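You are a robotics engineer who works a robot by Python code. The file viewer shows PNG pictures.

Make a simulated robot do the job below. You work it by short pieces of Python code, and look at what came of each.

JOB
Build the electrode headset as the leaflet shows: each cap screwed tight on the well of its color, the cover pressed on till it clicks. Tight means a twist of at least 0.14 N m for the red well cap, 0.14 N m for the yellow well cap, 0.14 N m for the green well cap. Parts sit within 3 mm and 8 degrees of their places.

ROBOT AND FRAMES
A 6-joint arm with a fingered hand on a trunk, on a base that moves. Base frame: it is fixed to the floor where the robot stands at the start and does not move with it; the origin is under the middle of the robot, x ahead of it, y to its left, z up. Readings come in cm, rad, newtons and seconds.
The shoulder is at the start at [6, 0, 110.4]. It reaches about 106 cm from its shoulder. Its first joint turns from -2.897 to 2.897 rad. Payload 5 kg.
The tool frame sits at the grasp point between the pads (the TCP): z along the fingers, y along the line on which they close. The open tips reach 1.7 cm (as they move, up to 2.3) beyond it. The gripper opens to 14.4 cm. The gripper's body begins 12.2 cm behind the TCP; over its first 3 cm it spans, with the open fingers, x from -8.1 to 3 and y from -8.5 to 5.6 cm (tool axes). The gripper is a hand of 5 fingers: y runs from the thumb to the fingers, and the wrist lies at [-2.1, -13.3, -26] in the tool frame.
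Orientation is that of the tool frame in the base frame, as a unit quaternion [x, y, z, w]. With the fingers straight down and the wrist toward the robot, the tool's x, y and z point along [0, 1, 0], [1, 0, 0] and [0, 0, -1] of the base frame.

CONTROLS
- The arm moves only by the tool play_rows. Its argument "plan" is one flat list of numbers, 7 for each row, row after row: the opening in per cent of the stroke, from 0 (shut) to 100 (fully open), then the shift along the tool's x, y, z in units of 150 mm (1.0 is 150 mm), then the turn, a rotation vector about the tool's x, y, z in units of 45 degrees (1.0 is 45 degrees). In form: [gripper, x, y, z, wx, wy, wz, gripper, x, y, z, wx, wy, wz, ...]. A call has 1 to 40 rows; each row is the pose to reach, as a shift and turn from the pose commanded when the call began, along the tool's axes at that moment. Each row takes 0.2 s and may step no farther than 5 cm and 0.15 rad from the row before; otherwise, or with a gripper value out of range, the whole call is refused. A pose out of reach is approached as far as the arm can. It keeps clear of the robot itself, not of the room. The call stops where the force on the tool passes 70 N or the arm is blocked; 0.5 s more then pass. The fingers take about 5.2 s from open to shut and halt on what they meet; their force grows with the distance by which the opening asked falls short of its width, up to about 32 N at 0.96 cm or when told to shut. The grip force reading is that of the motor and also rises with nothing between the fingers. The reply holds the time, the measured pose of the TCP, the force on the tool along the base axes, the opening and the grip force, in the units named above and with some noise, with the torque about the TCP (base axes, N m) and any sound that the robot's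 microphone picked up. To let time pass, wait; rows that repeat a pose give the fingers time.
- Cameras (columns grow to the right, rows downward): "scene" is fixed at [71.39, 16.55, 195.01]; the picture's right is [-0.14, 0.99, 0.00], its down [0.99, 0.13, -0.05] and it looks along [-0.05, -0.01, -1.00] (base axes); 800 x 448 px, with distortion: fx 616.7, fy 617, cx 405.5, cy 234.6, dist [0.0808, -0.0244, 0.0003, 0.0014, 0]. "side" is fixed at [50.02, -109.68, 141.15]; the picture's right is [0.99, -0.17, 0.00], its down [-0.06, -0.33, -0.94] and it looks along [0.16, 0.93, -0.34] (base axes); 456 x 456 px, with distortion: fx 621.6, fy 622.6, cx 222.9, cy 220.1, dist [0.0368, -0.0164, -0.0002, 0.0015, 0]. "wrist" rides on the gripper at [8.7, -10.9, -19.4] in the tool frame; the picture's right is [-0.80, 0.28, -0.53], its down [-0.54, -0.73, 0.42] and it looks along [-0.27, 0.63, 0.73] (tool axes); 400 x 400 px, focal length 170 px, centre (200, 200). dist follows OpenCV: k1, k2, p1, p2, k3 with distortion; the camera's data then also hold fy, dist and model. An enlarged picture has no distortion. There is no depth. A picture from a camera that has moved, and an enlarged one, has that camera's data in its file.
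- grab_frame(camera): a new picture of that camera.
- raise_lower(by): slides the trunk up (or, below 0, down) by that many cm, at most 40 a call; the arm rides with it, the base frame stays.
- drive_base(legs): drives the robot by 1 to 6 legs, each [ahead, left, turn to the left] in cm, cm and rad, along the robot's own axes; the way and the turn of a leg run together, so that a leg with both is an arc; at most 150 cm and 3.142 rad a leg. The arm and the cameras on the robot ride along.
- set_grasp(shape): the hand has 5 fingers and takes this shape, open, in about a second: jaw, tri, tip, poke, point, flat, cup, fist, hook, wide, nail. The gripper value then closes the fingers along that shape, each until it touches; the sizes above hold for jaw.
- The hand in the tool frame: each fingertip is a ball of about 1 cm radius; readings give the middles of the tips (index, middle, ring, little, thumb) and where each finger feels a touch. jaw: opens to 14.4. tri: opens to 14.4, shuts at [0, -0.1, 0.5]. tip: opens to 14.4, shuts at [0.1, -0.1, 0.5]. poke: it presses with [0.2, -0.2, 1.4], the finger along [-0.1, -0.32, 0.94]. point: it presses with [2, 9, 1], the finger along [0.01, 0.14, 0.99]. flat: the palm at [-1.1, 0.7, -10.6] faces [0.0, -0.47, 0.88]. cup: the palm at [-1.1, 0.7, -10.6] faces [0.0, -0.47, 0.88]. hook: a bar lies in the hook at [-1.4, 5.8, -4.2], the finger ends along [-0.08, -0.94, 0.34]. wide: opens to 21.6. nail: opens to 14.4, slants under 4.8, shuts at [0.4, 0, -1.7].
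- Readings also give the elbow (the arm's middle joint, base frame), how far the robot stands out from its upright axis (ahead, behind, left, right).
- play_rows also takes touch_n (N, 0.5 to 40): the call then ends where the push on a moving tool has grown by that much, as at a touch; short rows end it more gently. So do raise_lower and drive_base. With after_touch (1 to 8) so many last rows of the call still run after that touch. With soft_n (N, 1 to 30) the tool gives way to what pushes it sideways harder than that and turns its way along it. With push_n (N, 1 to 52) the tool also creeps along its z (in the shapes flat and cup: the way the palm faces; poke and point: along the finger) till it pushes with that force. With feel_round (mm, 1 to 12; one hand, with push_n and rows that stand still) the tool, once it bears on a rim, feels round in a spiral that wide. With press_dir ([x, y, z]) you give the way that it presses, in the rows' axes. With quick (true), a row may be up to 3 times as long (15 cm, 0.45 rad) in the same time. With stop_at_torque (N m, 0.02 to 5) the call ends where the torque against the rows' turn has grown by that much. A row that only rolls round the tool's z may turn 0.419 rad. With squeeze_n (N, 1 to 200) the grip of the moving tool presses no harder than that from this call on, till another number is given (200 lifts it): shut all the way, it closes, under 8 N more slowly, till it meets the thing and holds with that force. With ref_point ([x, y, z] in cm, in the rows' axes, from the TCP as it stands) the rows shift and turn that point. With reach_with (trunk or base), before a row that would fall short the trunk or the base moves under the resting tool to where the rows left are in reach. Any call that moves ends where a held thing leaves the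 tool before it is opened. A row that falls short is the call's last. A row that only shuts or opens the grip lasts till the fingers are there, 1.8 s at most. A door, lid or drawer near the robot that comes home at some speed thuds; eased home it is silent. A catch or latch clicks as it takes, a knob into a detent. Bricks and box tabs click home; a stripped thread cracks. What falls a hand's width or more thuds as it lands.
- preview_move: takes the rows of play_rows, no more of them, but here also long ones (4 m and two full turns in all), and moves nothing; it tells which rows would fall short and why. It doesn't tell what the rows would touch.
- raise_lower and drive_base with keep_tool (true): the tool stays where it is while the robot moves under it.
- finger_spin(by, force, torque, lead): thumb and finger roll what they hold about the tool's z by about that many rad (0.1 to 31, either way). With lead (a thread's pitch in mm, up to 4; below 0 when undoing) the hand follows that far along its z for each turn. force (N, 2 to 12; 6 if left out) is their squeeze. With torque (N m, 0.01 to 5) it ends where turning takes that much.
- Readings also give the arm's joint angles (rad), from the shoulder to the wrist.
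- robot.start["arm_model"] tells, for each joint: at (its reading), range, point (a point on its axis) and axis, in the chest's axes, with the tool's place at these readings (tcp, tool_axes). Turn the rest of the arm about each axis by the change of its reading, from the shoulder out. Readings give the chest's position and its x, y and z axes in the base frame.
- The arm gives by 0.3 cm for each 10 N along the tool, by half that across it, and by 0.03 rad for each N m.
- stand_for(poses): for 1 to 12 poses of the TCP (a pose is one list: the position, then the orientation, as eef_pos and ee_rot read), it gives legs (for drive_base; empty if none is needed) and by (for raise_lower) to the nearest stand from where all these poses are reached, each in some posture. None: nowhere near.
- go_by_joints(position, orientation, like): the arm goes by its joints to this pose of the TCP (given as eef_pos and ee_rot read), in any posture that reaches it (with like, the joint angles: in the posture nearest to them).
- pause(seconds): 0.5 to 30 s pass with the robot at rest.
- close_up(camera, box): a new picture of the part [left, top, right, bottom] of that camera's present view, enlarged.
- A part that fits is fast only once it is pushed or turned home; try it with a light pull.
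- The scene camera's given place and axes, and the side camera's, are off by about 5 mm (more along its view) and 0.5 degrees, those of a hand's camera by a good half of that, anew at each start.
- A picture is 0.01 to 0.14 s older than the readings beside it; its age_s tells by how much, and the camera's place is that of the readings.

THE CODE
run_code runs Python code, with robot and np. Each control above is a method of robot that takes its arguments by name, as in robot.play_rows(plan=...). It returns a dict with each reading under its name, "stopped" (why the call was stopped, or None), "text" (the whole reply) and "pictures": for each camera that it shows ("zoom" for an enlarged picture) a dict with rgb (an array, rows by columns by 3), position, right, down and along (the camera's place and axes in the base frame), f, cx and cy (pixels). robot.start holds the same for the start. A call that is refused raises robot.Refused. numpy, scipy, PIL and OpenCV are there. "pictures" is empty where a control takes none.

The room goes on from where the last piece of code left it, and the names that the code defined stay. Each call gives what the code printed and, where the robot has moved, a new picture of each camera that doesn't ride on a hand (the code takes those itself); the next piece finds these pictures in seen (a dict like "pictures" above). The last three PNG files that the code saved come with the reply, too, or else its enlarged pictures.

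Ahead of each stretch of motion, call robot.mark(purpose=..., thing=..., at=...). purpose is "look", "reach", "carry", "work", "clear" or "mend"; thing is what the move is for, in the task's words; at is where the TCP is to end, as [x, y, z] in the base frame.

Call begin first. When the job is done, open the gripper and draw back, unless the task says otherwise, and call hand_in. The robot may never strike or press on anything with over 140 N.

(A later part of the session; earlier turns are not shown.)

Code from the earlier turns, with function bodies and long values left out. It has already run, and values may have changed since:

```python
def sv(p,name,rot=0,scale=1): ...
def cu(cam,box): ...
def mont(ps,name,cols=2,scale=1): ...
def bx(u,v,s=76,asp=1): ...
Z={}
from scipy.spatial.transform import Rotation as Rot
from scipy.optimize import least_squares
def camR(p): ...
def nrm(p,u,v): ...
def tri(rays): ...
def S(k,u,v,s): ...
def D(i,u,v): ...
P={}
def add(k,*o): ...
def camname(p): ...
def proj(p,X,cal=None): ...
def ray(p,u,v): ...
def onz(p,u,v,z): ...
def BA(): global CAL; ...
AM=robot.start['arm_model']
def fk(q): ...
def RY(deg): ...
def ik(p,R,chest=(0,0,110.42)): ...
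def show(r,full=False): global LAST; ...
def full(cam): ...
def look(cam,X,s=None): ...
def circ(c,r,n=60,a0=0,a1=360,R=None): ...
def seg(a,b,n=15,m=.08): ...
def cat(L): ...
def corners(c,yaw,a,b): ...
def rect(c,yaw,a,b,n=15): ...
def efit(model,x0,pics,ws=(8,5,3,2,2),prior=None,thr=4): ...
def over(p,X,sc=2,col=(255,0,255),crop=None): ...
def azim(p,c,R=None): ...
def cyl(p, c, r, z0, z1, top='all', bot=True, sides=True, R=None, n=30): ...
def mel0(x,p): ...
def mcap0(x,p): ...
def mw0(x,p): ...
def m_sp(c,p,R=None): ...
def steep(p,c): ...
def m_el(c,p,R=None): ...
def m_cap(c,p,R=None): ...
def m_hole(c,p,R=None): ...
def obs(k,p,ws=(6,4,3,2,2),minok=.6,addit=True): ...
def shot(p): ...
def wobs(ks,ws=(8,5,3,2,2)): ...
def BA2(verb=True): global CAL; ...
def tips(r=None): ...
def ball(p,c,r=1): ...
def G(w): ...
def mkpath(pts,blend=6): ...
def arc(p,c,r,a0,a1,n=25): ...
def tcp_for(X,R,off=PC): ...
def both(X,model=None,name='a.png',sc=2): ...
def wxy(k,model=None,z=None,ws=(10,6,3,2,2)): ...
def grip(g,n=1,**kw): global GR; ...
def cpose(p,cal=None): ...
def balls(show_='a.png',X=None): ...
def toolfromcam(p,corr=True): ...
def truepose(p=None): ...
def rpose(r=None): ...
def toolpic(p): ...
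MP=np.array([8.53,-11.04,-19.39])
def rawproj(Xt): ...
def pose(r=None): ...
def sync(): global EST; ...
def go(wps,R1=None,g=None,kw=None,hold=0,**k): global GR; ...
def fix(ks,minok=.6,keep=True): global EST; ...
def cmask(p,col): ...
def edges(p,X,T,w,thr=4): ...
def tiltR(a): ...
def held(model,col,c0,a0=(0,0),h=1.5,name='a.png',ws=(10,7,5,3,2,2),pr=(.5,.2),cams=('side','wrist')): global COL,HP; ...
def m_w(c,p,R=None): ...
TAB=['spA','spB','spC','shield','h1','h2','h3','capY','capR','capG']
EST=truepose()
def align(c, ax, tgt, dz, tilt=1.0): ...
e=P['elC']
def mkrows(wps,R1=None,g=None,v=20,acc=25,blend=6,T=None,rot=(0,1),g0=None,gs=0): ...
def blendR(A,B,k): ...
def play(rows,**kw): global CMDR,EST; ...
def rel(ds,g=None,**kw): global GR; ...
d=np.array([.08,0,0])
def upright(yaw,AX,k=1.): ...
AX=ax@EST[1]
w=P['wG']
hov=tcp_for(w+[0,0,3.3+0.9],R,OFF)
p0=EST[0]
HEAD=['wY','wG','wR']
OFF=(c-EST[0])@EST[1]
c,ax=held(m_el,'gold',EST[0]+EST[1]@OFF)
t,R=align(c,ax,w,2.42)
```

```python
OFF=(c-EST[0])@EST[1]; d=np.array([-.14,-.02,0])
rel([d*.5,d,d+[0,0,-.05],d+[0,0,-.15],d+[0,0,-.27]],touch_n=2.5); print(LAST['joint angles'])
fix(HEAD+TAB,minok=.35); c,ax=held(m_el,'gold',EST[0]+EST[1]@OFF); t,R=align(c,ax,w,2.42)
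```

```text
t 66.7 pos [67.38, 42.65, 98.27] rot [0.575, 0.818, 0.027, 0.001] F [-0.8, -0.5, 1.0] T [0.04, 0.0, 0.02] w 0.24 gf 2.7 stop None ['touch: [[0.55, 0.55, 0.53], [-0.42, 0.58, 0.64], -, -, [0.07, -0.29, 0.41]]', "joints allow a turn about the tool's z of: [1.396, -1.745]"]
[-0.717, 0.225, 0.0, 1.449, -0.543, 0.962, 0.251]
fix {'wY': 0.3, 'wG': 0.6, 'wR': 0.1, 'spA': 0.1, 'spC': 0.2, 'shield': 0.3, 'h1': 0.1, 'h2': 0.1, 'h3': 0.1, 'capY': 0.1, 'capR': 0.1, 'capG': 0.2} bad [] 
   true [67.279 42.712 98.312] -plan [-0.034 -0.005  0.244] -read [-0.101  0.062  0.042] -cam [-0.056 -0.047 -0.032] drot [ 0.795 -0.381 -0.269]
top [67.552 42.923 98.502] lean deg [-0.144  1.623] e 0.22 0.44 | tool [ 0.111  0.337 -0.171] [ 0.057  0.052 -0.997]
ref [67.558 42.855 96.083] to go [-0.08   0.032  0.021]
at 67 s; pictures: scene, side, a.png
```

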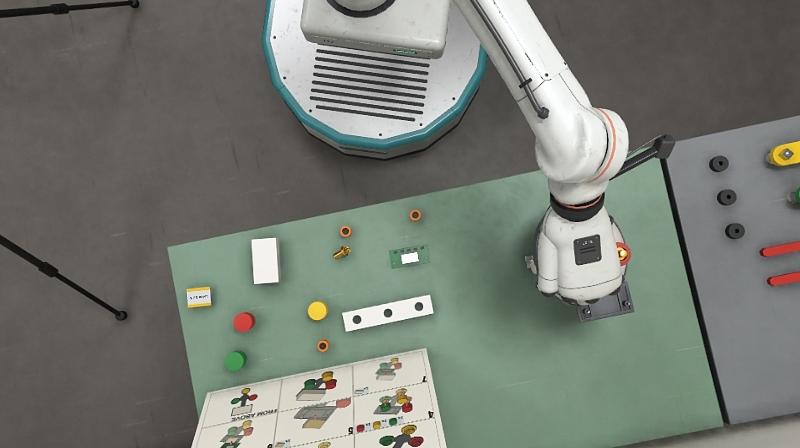

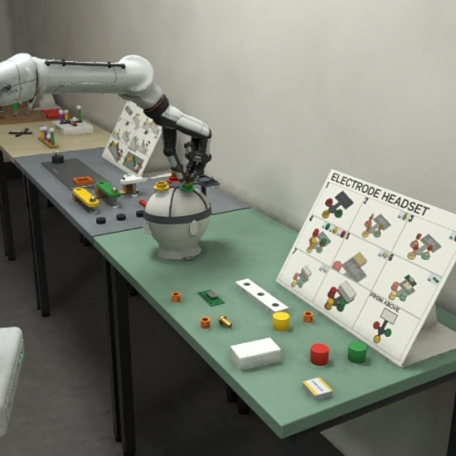

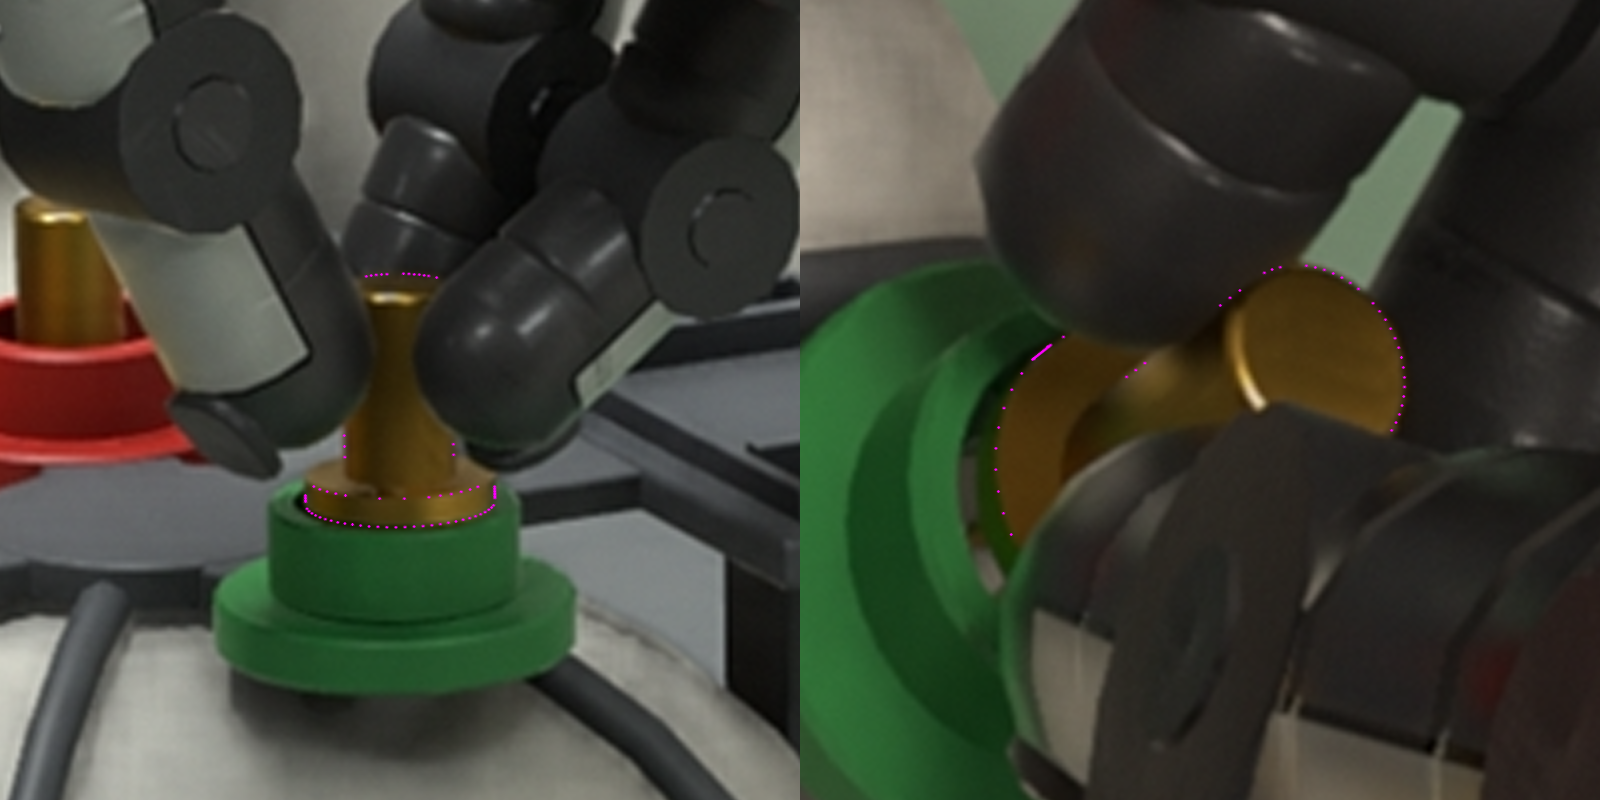

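```python
OFF=(c-EST[0])@EST[1]; d=np.array([-.08,.02,0])
rel([d,d+[0,0,-.05],d+[0,0,-.17],d+[0,0,-.3],d+[0,0,-.43],d+[0,0,-.55]],touch_n=2.5)
fix(HEAD+TAB,minok=.35); c,ax=held(m_el,'gold',EST[0]+EST[1]@OFF); t,R=align(c,ax,w,2.42)
```

```text
t 68.3 pos [67.4, 42.79, 98.17] rot [0.575, 0.818, 0.027, 0.001] F [-0.8, 0.7, 0.7] T [0.03, 0.04, 0.03] w 0.28 gf 3.2 stop stopped in row 6: the force on the tool changed by as much as was asked; the commanded pose now lies on the row's line, as far along as the tool got ['touch: [[0.6, 0.58, 0.6], [-0.41, 0.54, 0.52], -, -, [0.1, -0.29, 0.41]]', "joints allow a turn about the tool's z of: [1.396, -1.745]", "stopped in row 6: the force on the tool changed by as much as was asked; the commanded pose now lies on the row's line, as far along as the tool got"]
fix {'wY': 0.1, 'wG': 0.6, 'wR': 0.3, 'spA': 0.1, 'spC': 0.1, 'shield': 0.3, 'h1': 0.1, 'h2': 0.2, 'h3': 0.1, 'capY': 0.1, 'capR': 0.1, 'capG': 0.2} bad [] 
   true [67.192 42.726 98.07 ] -plan [-0.173 -0.079 -0.042] -read [-0.208 -0.064 -0.1  ] -cam [-0.139 -0.094  0.017] drot [-2.064  0.878  1.726]
top [67.384 43.01  98.43 ] lean deg [-3.68   4.183] e 0.24 0.4 | tool [ 0.211  0.292 -0.342] [ 0.118  0.008 -0.993]
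ref [67.539 42.833 96.021] to go [-0.061  0.054  0.082]
at 68 s; pictures: scene, side, a.png
```

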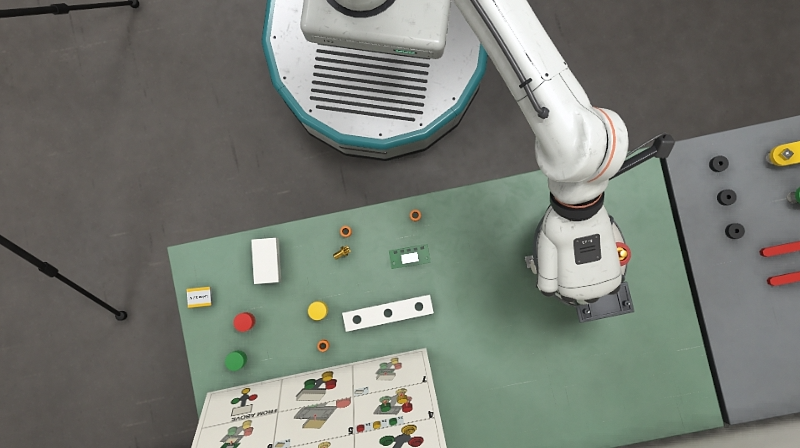

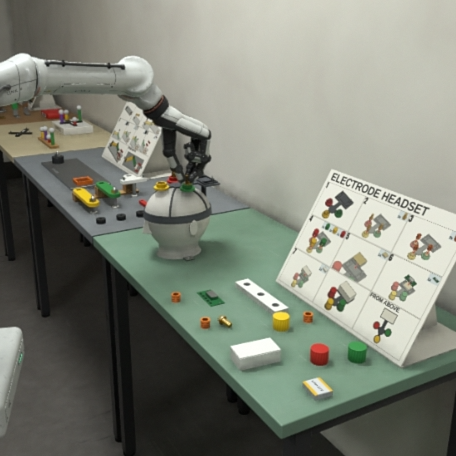

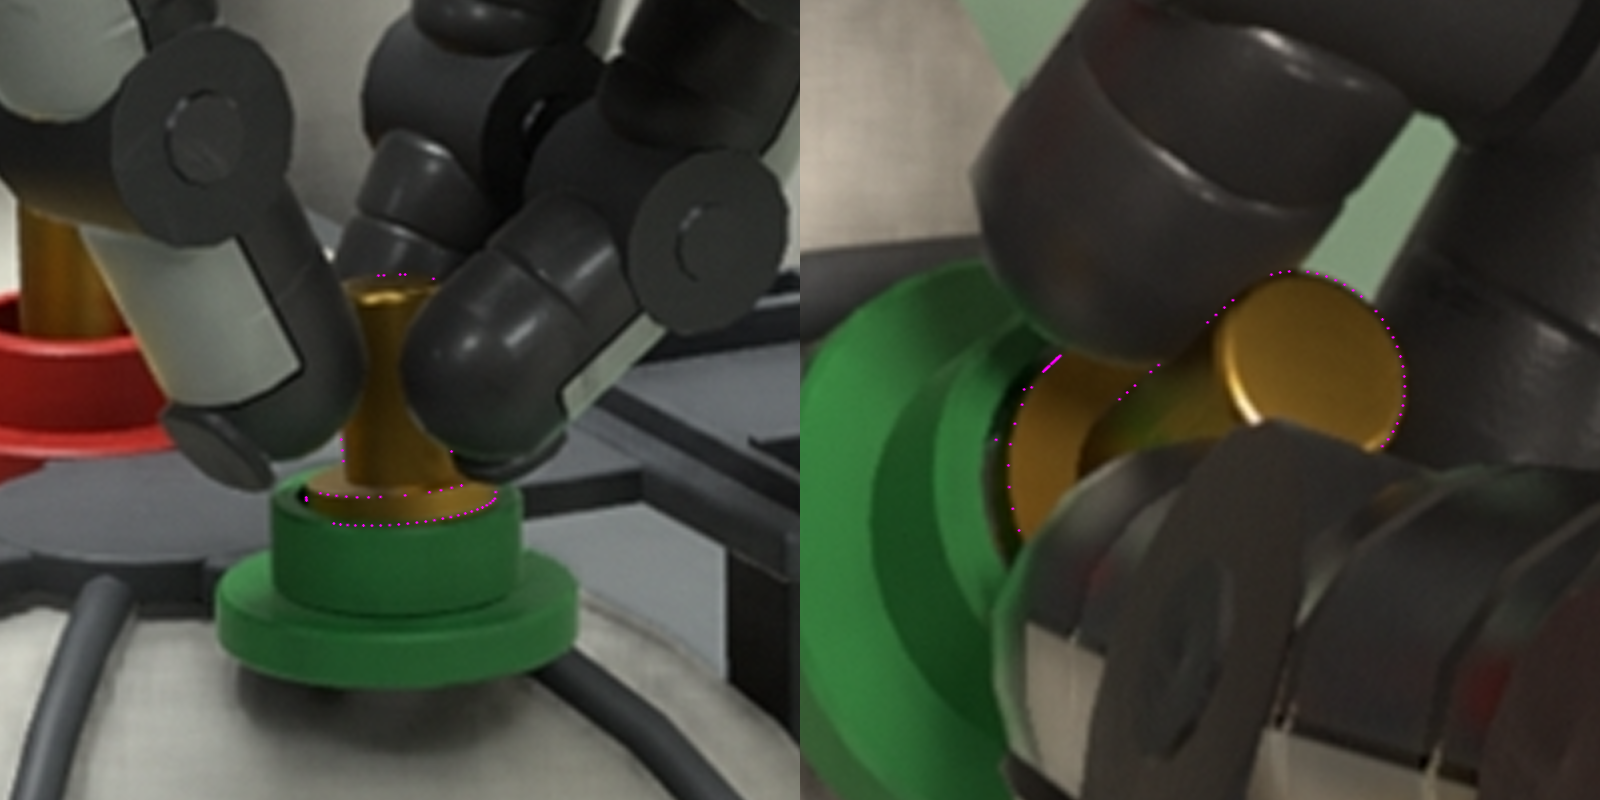

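```python
OFF=(c-EST[0])@EST[1]; d=np.array([-.08,.08,.2])
rel([d*[.3,.3,.7],d,d])
fix(HEAD+TAB,minok=.35); c,ax=held(m_el,'gold',EST[0]+EST[1]@OFF,ax[:2]); t,R=align(c,ax,w,2.42)
```

```text
t 69.1 pos [67.23, 42.7, 98.37] rot [0.575, 0.818, 0.027, 0.001] F [0.3, 0.9, -0.2] T [0.01, -0.03, -0.04] w 0.24 gf 3.7 stop None ['touch: [[0.63, 0.54, 0.55], [-0.48, 0.49, 0.59], -, -, [0.05, -0.29, 0.38]]', "joints allow a turn about the tool's z of: [1.396, -1.745]"]
fix {'wY': 0.2, 'wG': 0.5, 'wR': 0.1, 'spA': 0.0, 'shield': 0.3, 'h1': 0.1, 'h2': 0.1, 'h3': 0.0, 'capY': 0.2, 'capR': 0.1, 'capG': 0.3} bad [('spC', 0.68, 0.46)] 
   true [67.239 42.824 98.262] -plan [ 0.127  0.018 -0.008] -read [ 0.009  0.124 -0.108] -cam [-0.1   -0.19  -0.051] drot [ 0.374 -0.03  -0.417]
top [67.468 43.104 98.574] lean deg [-3.294  3.885] e 0.22 0.43 | tool [ 0.193  0.324 -0.293] [ 0.112  0.013 -0.994]
ref [67.607 42.94  96.164] to go [-0.129 -0.053 -0.061]
at 69 s; pictures: scene, side, a.png
```

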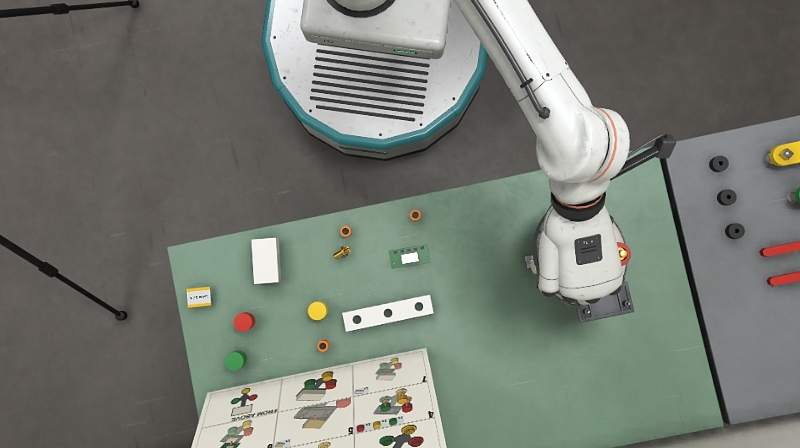

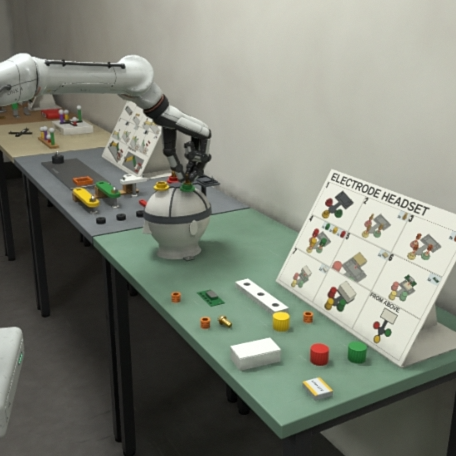

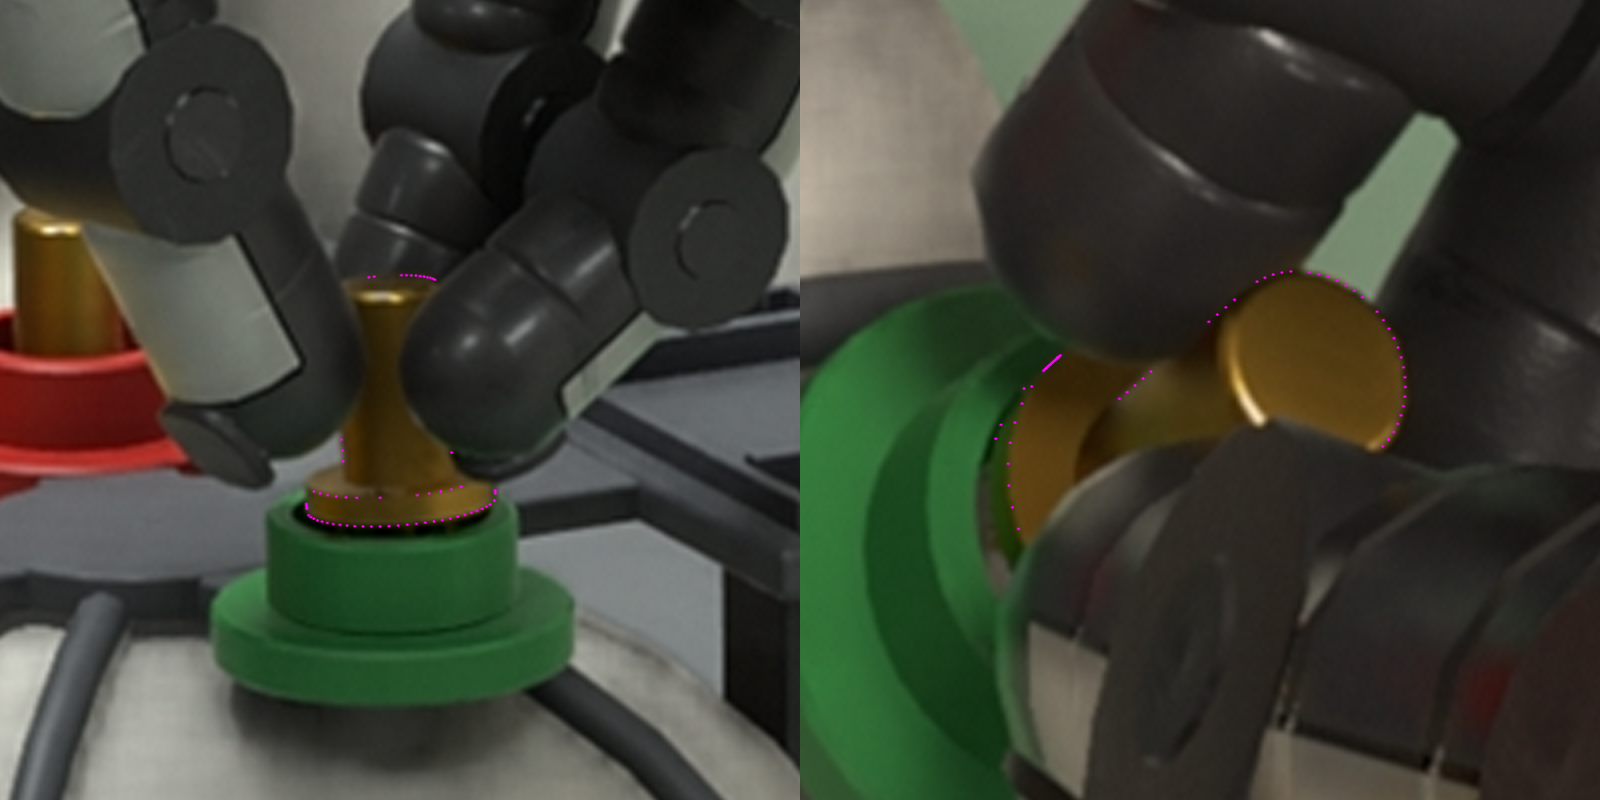

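```python
OFF=(c-EST[0])@EST[1]; d=np.array([-.15,-.03,0])
rel([d*.5,d,d+[0,0,-.06],d+[0,0,-.16],d+[0,0,-.28]],touch_n=2.5)
fix(HEAD+TAB,minok=.35); c,ax=held(m_el,'gold',EST[0]+EST[1]@OFF,ax[:2]); t,R=align(c,ax,w,2.42)
```

```text
t 70.4 pos [67.14, 42.73, 97.98] rot [0.575, 0.818, 0.027, 0.001] F [0.7, 0.1, 0.3] T [-0.01, 0.0, 0.0] w 0.24 gf 3.2 stop None ['touch: [[0.75, 0.56, 0.51], [-0.41, 0.44, 0.85], -, -, [0.07, -0.32, 0.31]]', "joints allow a turn about the tool's z of: [1.396, -1.745]"]
fix {'wY': 0.0, 'wR': 0.1, 'spA': 0.1, 'spC': 0.2, 'shield': 0.3, 'h1': 0.1, 'h2': 0.0, 'h3': 0.1, 'capY': 0.1, 'capR': 0.1, 'capG': 0.2} bad [('wG', 0.27, 0.3)] 
   true [66.966 42.743 98.04 ] -plan [-0.123 -0.051  0.058] -read [-0.174  0.013  0.06 ] -cam [-0.018 -0.109 -0.06 ] drot [-0.144 -0.799  0.082]
top [67.165 43.03  98.345] lean deg [-10.794   3.83 ] e 0.4 0.28 | tool [ 0.21   0.297 -0.286] [ 0.154 -0.109 -0.982]
ref [67.617 42.869 95.973] to go [-0.139  0.018  0.13 ]
at 70 s; pictures: scene, side, a.png
```

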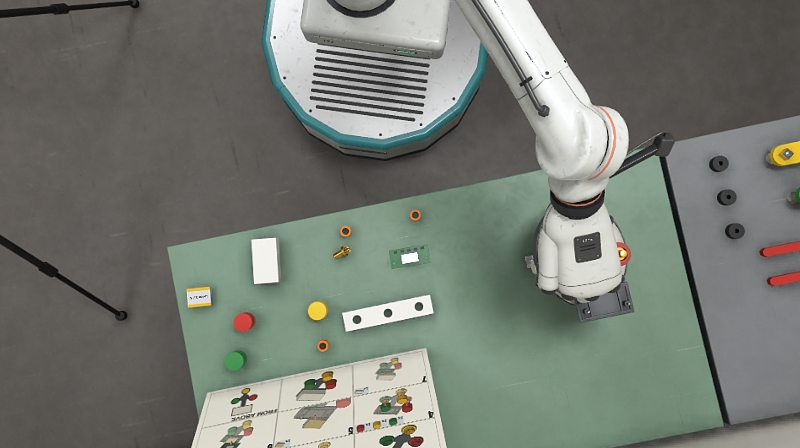

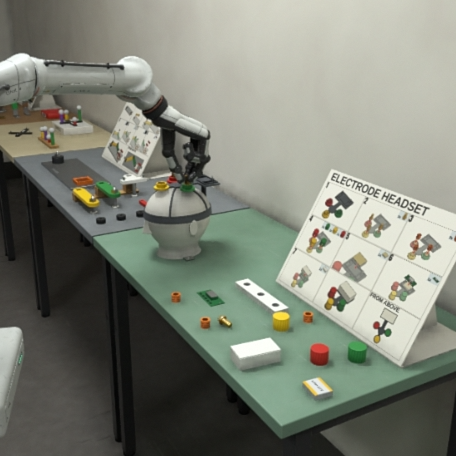

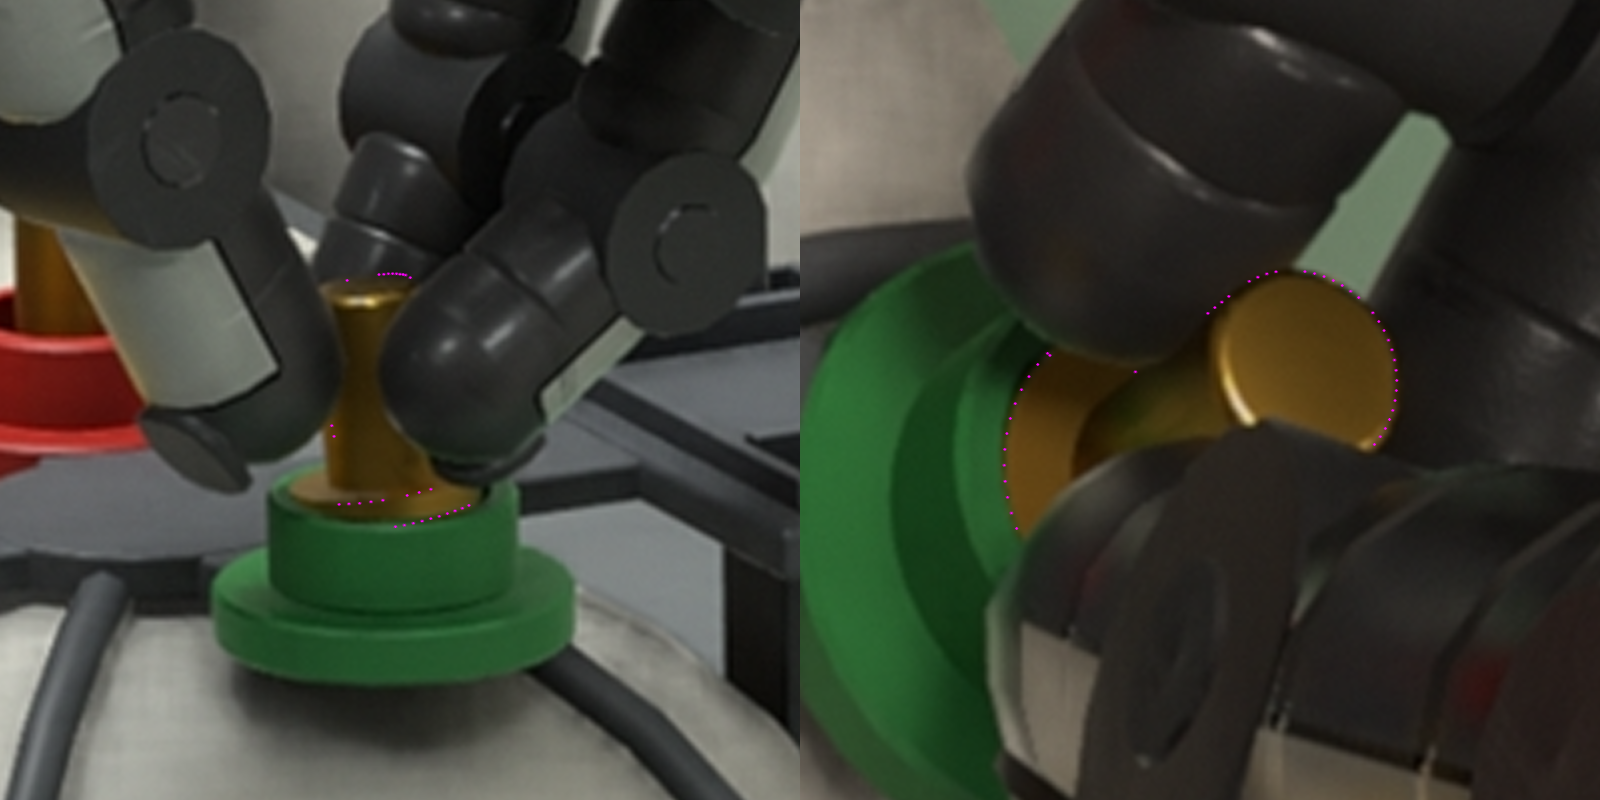

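```python
rel([[.01,0,-.1],[.04,-.02,-.2],[.08,-.04,-.3],[.12,-.06,-.42]],touch_n=2.5)
sv(look('side',w+[0,0,1],40),'b.png',scale=1.5)
if not LAST['stopped']:
    robot.mark(purpose='clear',thing='electrode',at=(EST[0]+[0,0,5]).tolist())
    rel([[0,0,0]],G(2.2))
fix(HEAD+TAB,minok=.35); c,ax=held(m_el,'gold',w+[0,0,1.36],h=.8); print(c-w)
```

```text
t 72.0 pos [67.19, 42.7, 97.8] rot [0.575, 0.818, 0.027, 0.001] F [-1.0, -0.2, 1.4] T [-0.02, 0.0, 0.01] w 0.01 gf 2.9 stop stopped in row 4: the force on the tool changed by as much as was asked; the commanded pose now lies on the row's line, as far along as the tool got ['touch: [[0.59, 0.66, 0.63], [-0.77, 0.45, 1.07], -, -, [0.08, -0.3, 0.38]]', "joints allow a turn about the tool's z of: [1.396, -1.745]", "stopped in row 4: the force on the tool changed by as much as was asked; the commanded pose now lies on the row's line, as far along as the tool got"]
fix {'wY': 0.1, 'wR': 0.1, 'spA': 0.2, 'spC': 0.1, 'shield': 0.3, 'h1': 0.2, 'h2': 0.1, 'h3': 0.0, 'capY': 0.0, 'capR': 0.1, 'capG': 0.3} bad [('wG', 0.3, 0.29)] 
   true [67.098 42.743 97.699] -plan [-0.084 -0.034 -0.099] -read [-0.092  0.043 -0.101] -cam [-0.076 -0.111 -0.098] drot [-1.395  0.724  0.908]
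top [67.504 42.9   97.639] lean deg [-10.108   1.381] e 0.33 0.19 | tool [0.007 0.432 0.08 ] [ 0.111 -0.113 -0.987]
[0.026 0.013 1.536]
at 72 s; pictures: scene, side, b.png, a.png
```

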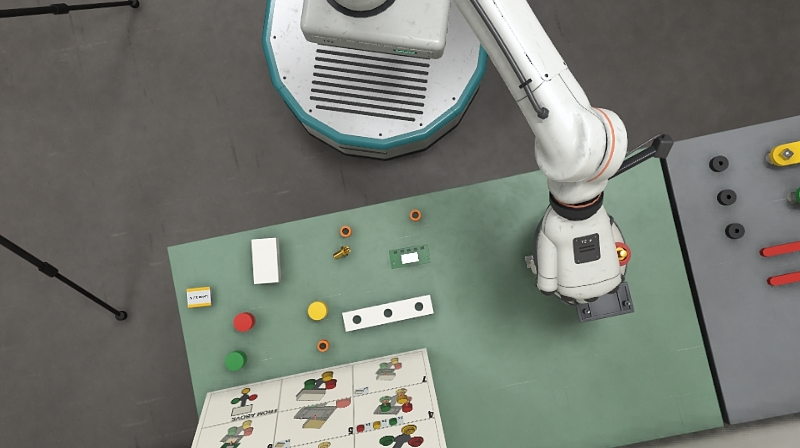

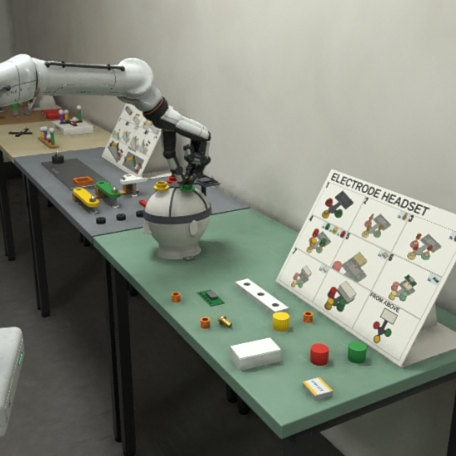

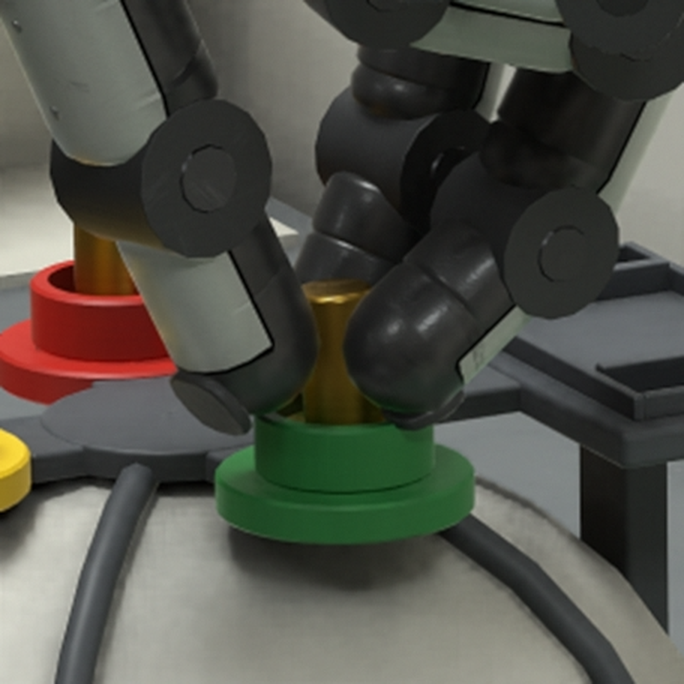

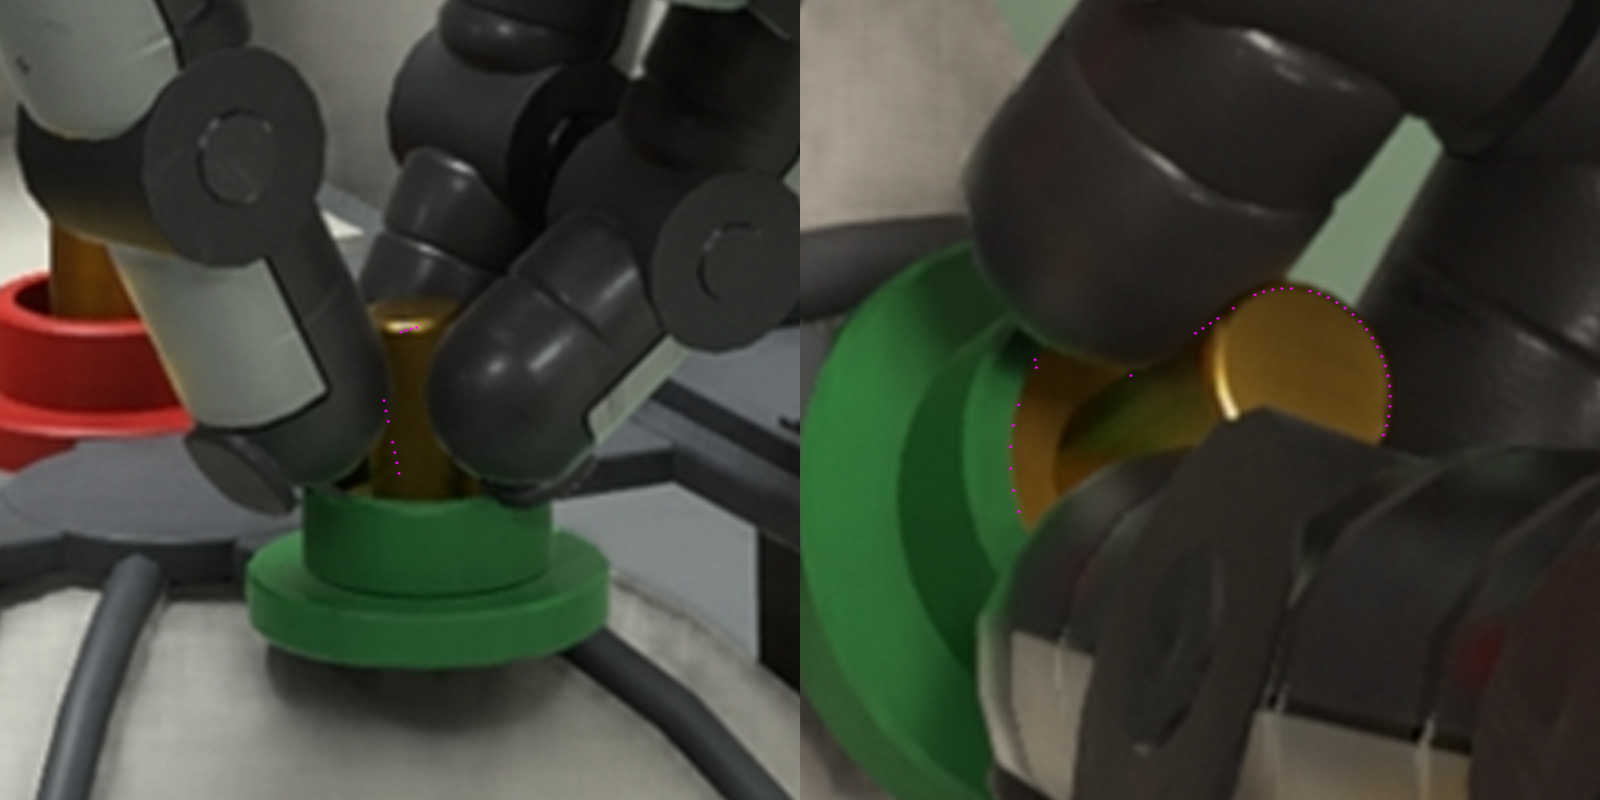

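```python
robot.mark(purpose='clear',thing='electrode',at=(EST[0]+[0,0,5]).tolist())
rel([[0,0,0]],G(2.2))
def m_stem(c,p,R=None): return cyl(p,c,.58,-1.3,-.05,'far',False,R=R)
fix(HEAD+TAB,minok=.35); c,ax=held(m_stem,'gold',w+[0,0,1.38],h=.8,pr=(.5,.03)); print(c-w)
# the lying electrode
psc=look('scene',[70,4,77]); psi=look('side',[70,4,77])
ZT=P['capY'][2]-2.75; print('table',ZT)
a=onz(psc,*(np.array([547,394])/1.5+proj(psc,[70,4,77])-proj(Z['ly_sc'],[70,4,77])),ZT+.57)
def lyR(az,el): return Rot.from_euler('ZY',[az,90-el],degrees=True).as_matrix()
def m_ly(x,p):
    R=lyR(x[3],x[4]); return cat([cyl(p,x[:3],.58,-2.0,-.05,'near' if camname(p)=='scene' else 'far',False,R=R),cyl(p,x[:3],1.01,-2.42,-2.11,'near',R=R)])
COL='gold'; LY,e_,o=efit(m_ly,np.r_[a,-52,-11.5],[psc,psi],ws=(8,5,3,2,2)); COL=None; print(LY,e_,o)
mont([over(p,m_ly(LY,p)[0],4,crop=800) for p in (psc,psi)],'b.png')
```

```text
t 73.5 pos [67.21, 42.7, 97.75] rot [0.575, 0.818, 0.027, 0.001] F [0.2, -0.6, -0.1] T [0.0, 0.01, -0.02] w 2.24 gf 0.0 stop None ['mean force: [0.03, 0.07, 0.52]', "joints allow a turn about the tool's z of: [1.396, -1.745]"]
fix {'wY': 0.1, 'wG': 0.1, 'wR': 0.2, 'spA': 0.2, 'spC': 0.2, 'shield': 0.3, 'h1': 0.2, 'h2': 0.1, 'h3': 0.0, 'capY': 0.0, 'capR': 0.1, 'capG': 0.3} bad [] 
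   true [67.12  42.738 97.637] -plan [ 0.021 -0.005 -0.063] -read [-0.09   0.038 -0.113] -cam [-0.075 -0.107 -0.103] drot [-0.011  0.659 -0.008]
top [67.461 42.969 97.506] lean deg [-0.327 -0.105] e 0.32 0.67 | tool [0.097 0.394 0.151] [ 0.029  0.038 -0.999]
[-0.017  0.082  1.403]
table 76.17031237063586
[ 71.451   3.089  76.718 -52.729 -11.669] 0.2638920907793096 0.7366666666666667
at 74 s; pictures: scene, side, a.png, b.png
```

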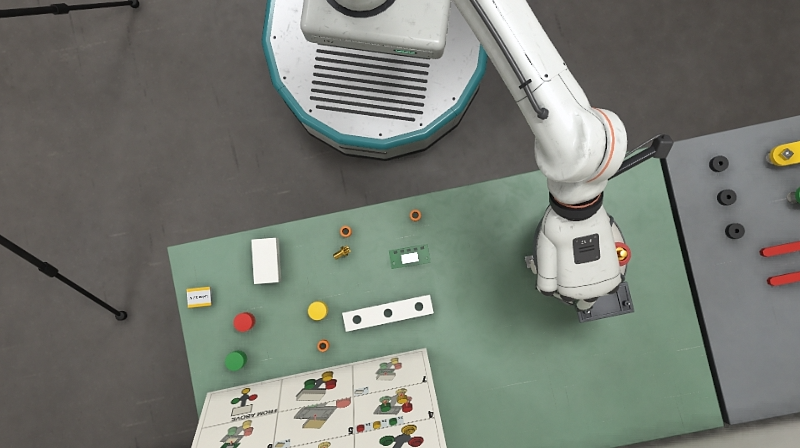

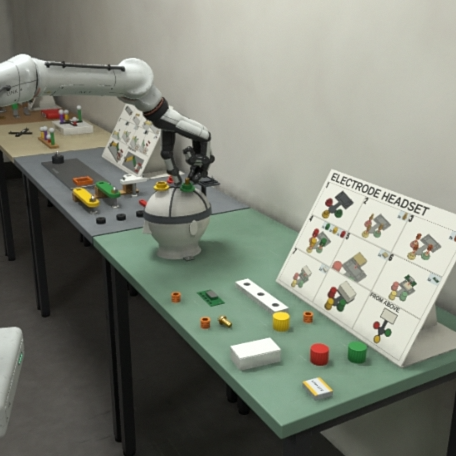

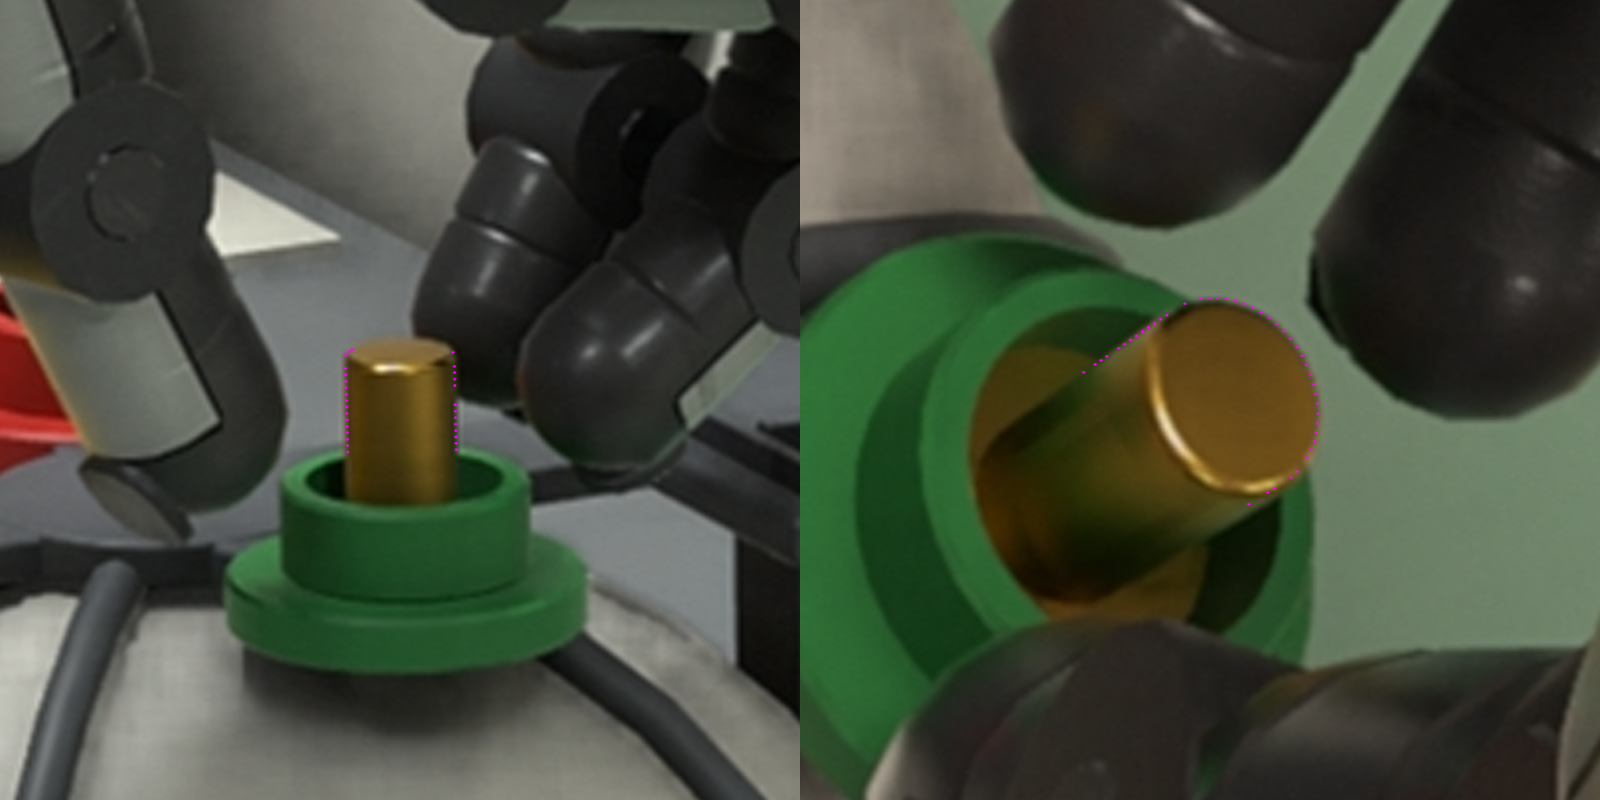

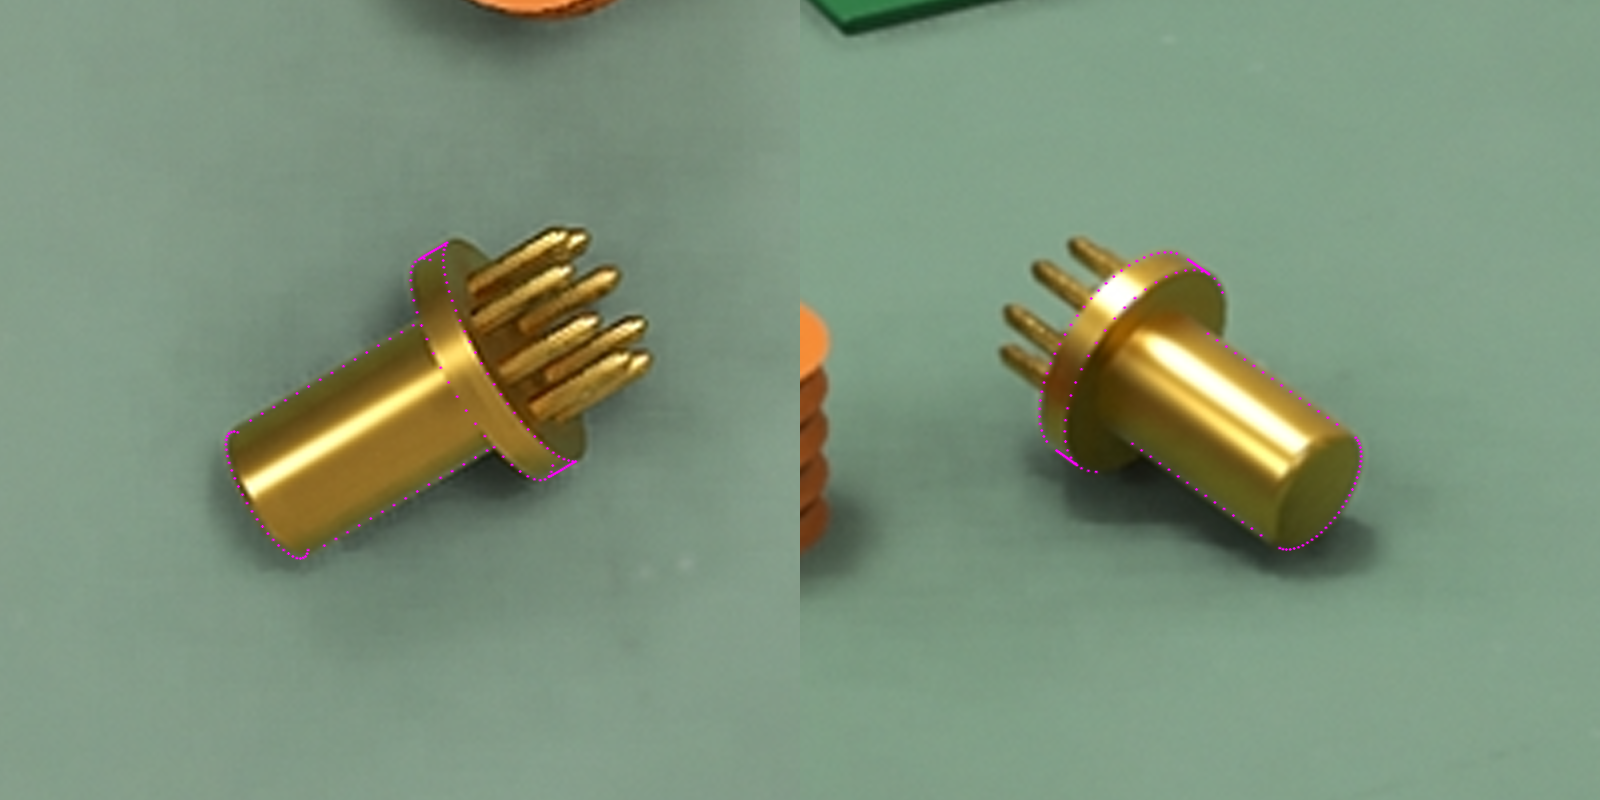

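```python
def RR(yaw,phi): return RY(yaw)@Rot.from_euler('y',-phi,degrees=True).as_matrix()
CH=np.array([8.88,.07,90.34])
def ik(p,R,q0,chest=CH):
    lo=np.array(AM['range'])[:,0]-1e-6;hi=np.array(AM['range'])[:,1]+1e-6
    def r(q):
        a,b=fk(q); return np.r_[a+chest-p,30*Rot.from_matrix(b@R.T).as_rotvec()]
    s=least_squares(r,np.clip(q0,lo+1e-7,hi-1e-7),bounds=(lo,hi)); return s.x,np.linalg.norm(s.fun)
axl=lyR(LY[3],LY[4])[:,2]; gp=LY[:3]-.85*axl; NP=np.array([.4,0,-1.8]); Rp=RR(LY[3]+90,-6); pp_=tcp_for(gp,Rp,NP)
q0,e_=ik(pp_,Rp,LAST['joint angles']); print(gp,q0,e_)
for yaw in (60,75,90,105):
    Rw=RR(yaw,95.7); pw_=tcp_for(P['wY']+[0,0,1.2],Rw,NP); q=q0; rv=Rot.from_matrix(Rp.T@Rw).as_rotvec(); print('yaw',yaw,np.degrees(np.linalg.norm(rv)),'wrist',pw_+Rw@[-2.1,-13.3,-26],'cam',pw_+Rw@MP)
    for u in np.linspace(0,1,7):
        Ru=Rp@Rot.from_rotvec(rv*u).as_matrix(); pu=(pp_+[0,0,20])*(1-u)+(pw_+[0,0,5])*u; q,e_=ik(pu,Ru,q); print('   ',q,round(e_,2),(pu+Ru@MP).round(0))
```

```text
[70.947  3.752 76.89 ] [ 0.17   0.31   0.     1.923  0.666  0.816 -1.631] 8.981258436851085e-06
yaw 60 103.5174530371924 wrist [33.254 45.47  97.387] cam [40.994 43.611 87.466]
    [ 0.17   0.125  0.     1.645  0.27   1.232 -1.35 ] 0.0 [ 58.   2. 115.]
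    [-0.07  -0.082  0.     1.854  0.174  0.855 -1.128] 0.0 [ 53.  12. 113.]
    [-0.37  -0.195  0.     1.991 -0.323  0.577 -0.582] 0.0 [ 48.  20. 110.]
    [-0.676 -0.189  0.     2.057 -1.189  0.631  0.136] 0.0 [ 44.  28. 106.]
    [-0.925 -0.078  0.     2.058 -1.745  0.915  0.389] 0.0 [ 42.  34. 101.]
    [-1.091  0.092  0.     2.006 -2.09   1.205  0.371] 0.0 [41. 40. 96.]
    [-1.186  0.279  0.     1.918 -2.366  1.441  0.242] 0.0 [41. 44. 92.]
yaw 75 106.62638264630044 wrist [34.031 38.274 97.387] cam [41.989 38.482 87.466]
    [ 0.17   0.125  0.     1.645  0.27   1.232 -1.35 ] 0.0 [ 58.   2. 115.]
    [-0.045 -0.089  0.     1.872  0.269  0.85  -1.238] 0.0 [ 52.  11. 113.]
    [-0.314 -0.223  0.     2.037 -0.027  0.493 -0.869] 0.0 [ 47.  18. 109.]
    [-0.6   -0.254  0.     2.141 -1.079  0.383  0.102] 0.0 [ 44.  25. 105.]
    [-0.844 -0.182  0.     2.184 -1.882  0.636  0.607] 0.0 [ 42.  30. 100.]
    [-1.011 -0.042  0.     2.173 -2.28   0.934  0.639] 0.0 [41. 35. 96.]
    [-1.106  0.125  0.     2.12  -2.572  1.18   0.532] 0.0 [42. 38. 92.]
yaw 90 111.10034304986208 wrist [36.644 31.524 97.387] cam [44.278 33.784 87.466]
    [ 0.17   0.125  0.     1.645  0.27   1.232 -1.35 ] 0.0 [ 58.   2. 115.]
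    [-0.019 -0.091  0.     1.888  0.364  0.858 -1.352] 0.0 [ 52.  10. 113.]
    [-0.252 -0.24   0.     2.074  0.345  0.471 -1.262] 0.0 [ 47.  16. 109.]
    [-0.5   -0.297  0.     2.204 -0.498  0.13  -0.405] 0.1 [ 44.  22. 104.]
    [-0.725 -0.258 -0.     2.278  1.021 -0.365 -1.862] 0.0 [42. 26. 99.]
    [-0.881 -0.142 -0.     2.293  0.818 -0.698 -1.711] 0.0 [42. 30. 95.]
    [-0.966  0.011 -0.     2.256  0.693 -0.967 -1.706] 0.0 [44. 34. 92.]
yaw 105 116.7645755701635 wrist [40.916 25.681 97.387] cam [47.704 29.839 87.466]
    [ 0.17   0.125  0.     1.645  0.27   1.232 -1.35 ] 0.0 [ 58.   2. 115.]
    [ 0.009 -0.09   0.     1.9    0.453  0.879 -1.466] 0.0 [ 52.   9. 112.]
    [-0.184 -0.242  0.     2.1    0.684  0.526 -1.66 ] 0.0 [ 47.  14. 108.]
    [-0.395 -0.312  0.     2.237  1.286  0.211 -2.279] 0.29 [ 44.  19. 103.]
    [-0.576 -0.288  0.     2.333 -0.199 -0.326 -0.742] 0.0 [43. 23. 99.]
    [-0.706 -0.184  0.     2.353  0.058 -0.646 -1.092] 0.0 [45. 26. 95.]
    [-0.777 -0.035  0.     2.307  0.056 -0.92  -1.245] 0.0 [48. 30. 92.]
at 74 s; pictures: none, as the robot has not moved
```

```python
p0=EST[0]
go([p0+[0,0,3],p0+[0,-2,5]],None,G(5),v=12,acc=20,blend=2)
robot.mark(purpose='mend',thing='electrode',at=pp_.tolist())
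show(robot.set_grasp(shape='nail')); print(LAST['fingertips'])
go([np.array([68,27,103]),pp_+[0,0,14],pp_+[0,0,4.0]],Rp,G(2.4),v=14,acc=20,blend=10,rot=(.1,.85),T=4.6,kw=dict(squeeze_n=200)); print(LAST['fingertips'])
fix(['cover']+TAB,minok=.5); print((gp-EST[0])@EST[1])
ps=both(EST[0]+EST[1]@[0,0,-.5],lambda p:m_ly(LY,p))
```

```text
t 75.1 pos [67.24, 40.59, 102.57] rot [0.573, 0.819, 0.028, 0.001] F [-0.3, 0.8, -0.4] T [0.0, -0.04, -0.01] w 4.9 gf 0.0 stop None ["joints allow a turn about the tool's z of: [1.396, -1.745]"]
t 76.0 pos [67.23, 40.61, 102.54] rot [0.573, 0.819, 0.027, 0.0] F [0.6, -0.8, -0.1] T [-0.01, 0.0, 0.0] w 13.54 gf 0.1 stop None []
[[0.14, 7.97, 0.44], [-1.36, -0.48, -6.08], [-3.48, -0.98, -7.92], [-5.18, -1.14, -8.76], [0.01, -8.24, 0.38]]
t 81.0 pos [71.45, 3.45, 78.97] rot [0.443, 0.895, 0.025, -0.048] F [-0.3, -0.5, 0.0] T [0.02, -0.02, -0.03] w 2.45 gf 0.1 stop None ["joints allow a turn about the tool's z of: [0.524, -1.396]"]
[[0.38, 2.19, -1.58], [-1.2, -0.55, -6.7], [-3.47, -1.01, -7.82], [-5.19, -1.2, -8.69], [0.32, -2.39, -1.75]]
fix {'cover': 0.7, 'spA': 0.2, 'spB': 0.3, 'shield': 0.4, 'h2': 0.0, 'h3': 0.1, 'capR': 0.5} bad [('spC', 0.2, 0.07), ('h1', 0.35, 0.35), ('capY', 0.28, 0.1), ('capG', 0.6, 0.11)] 
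   true [71.402  3.758 79.11 ] -plan [0.327 0.173 0.052] -read [-0.048  0.308  0.14 ] -cam [ 0.041 -0.     0.137] drot [ 3.811 -0.687 -0.729]
[ 0.033 -0.367  2.236]
at 81 s; pictures: scene, side, a.png
```

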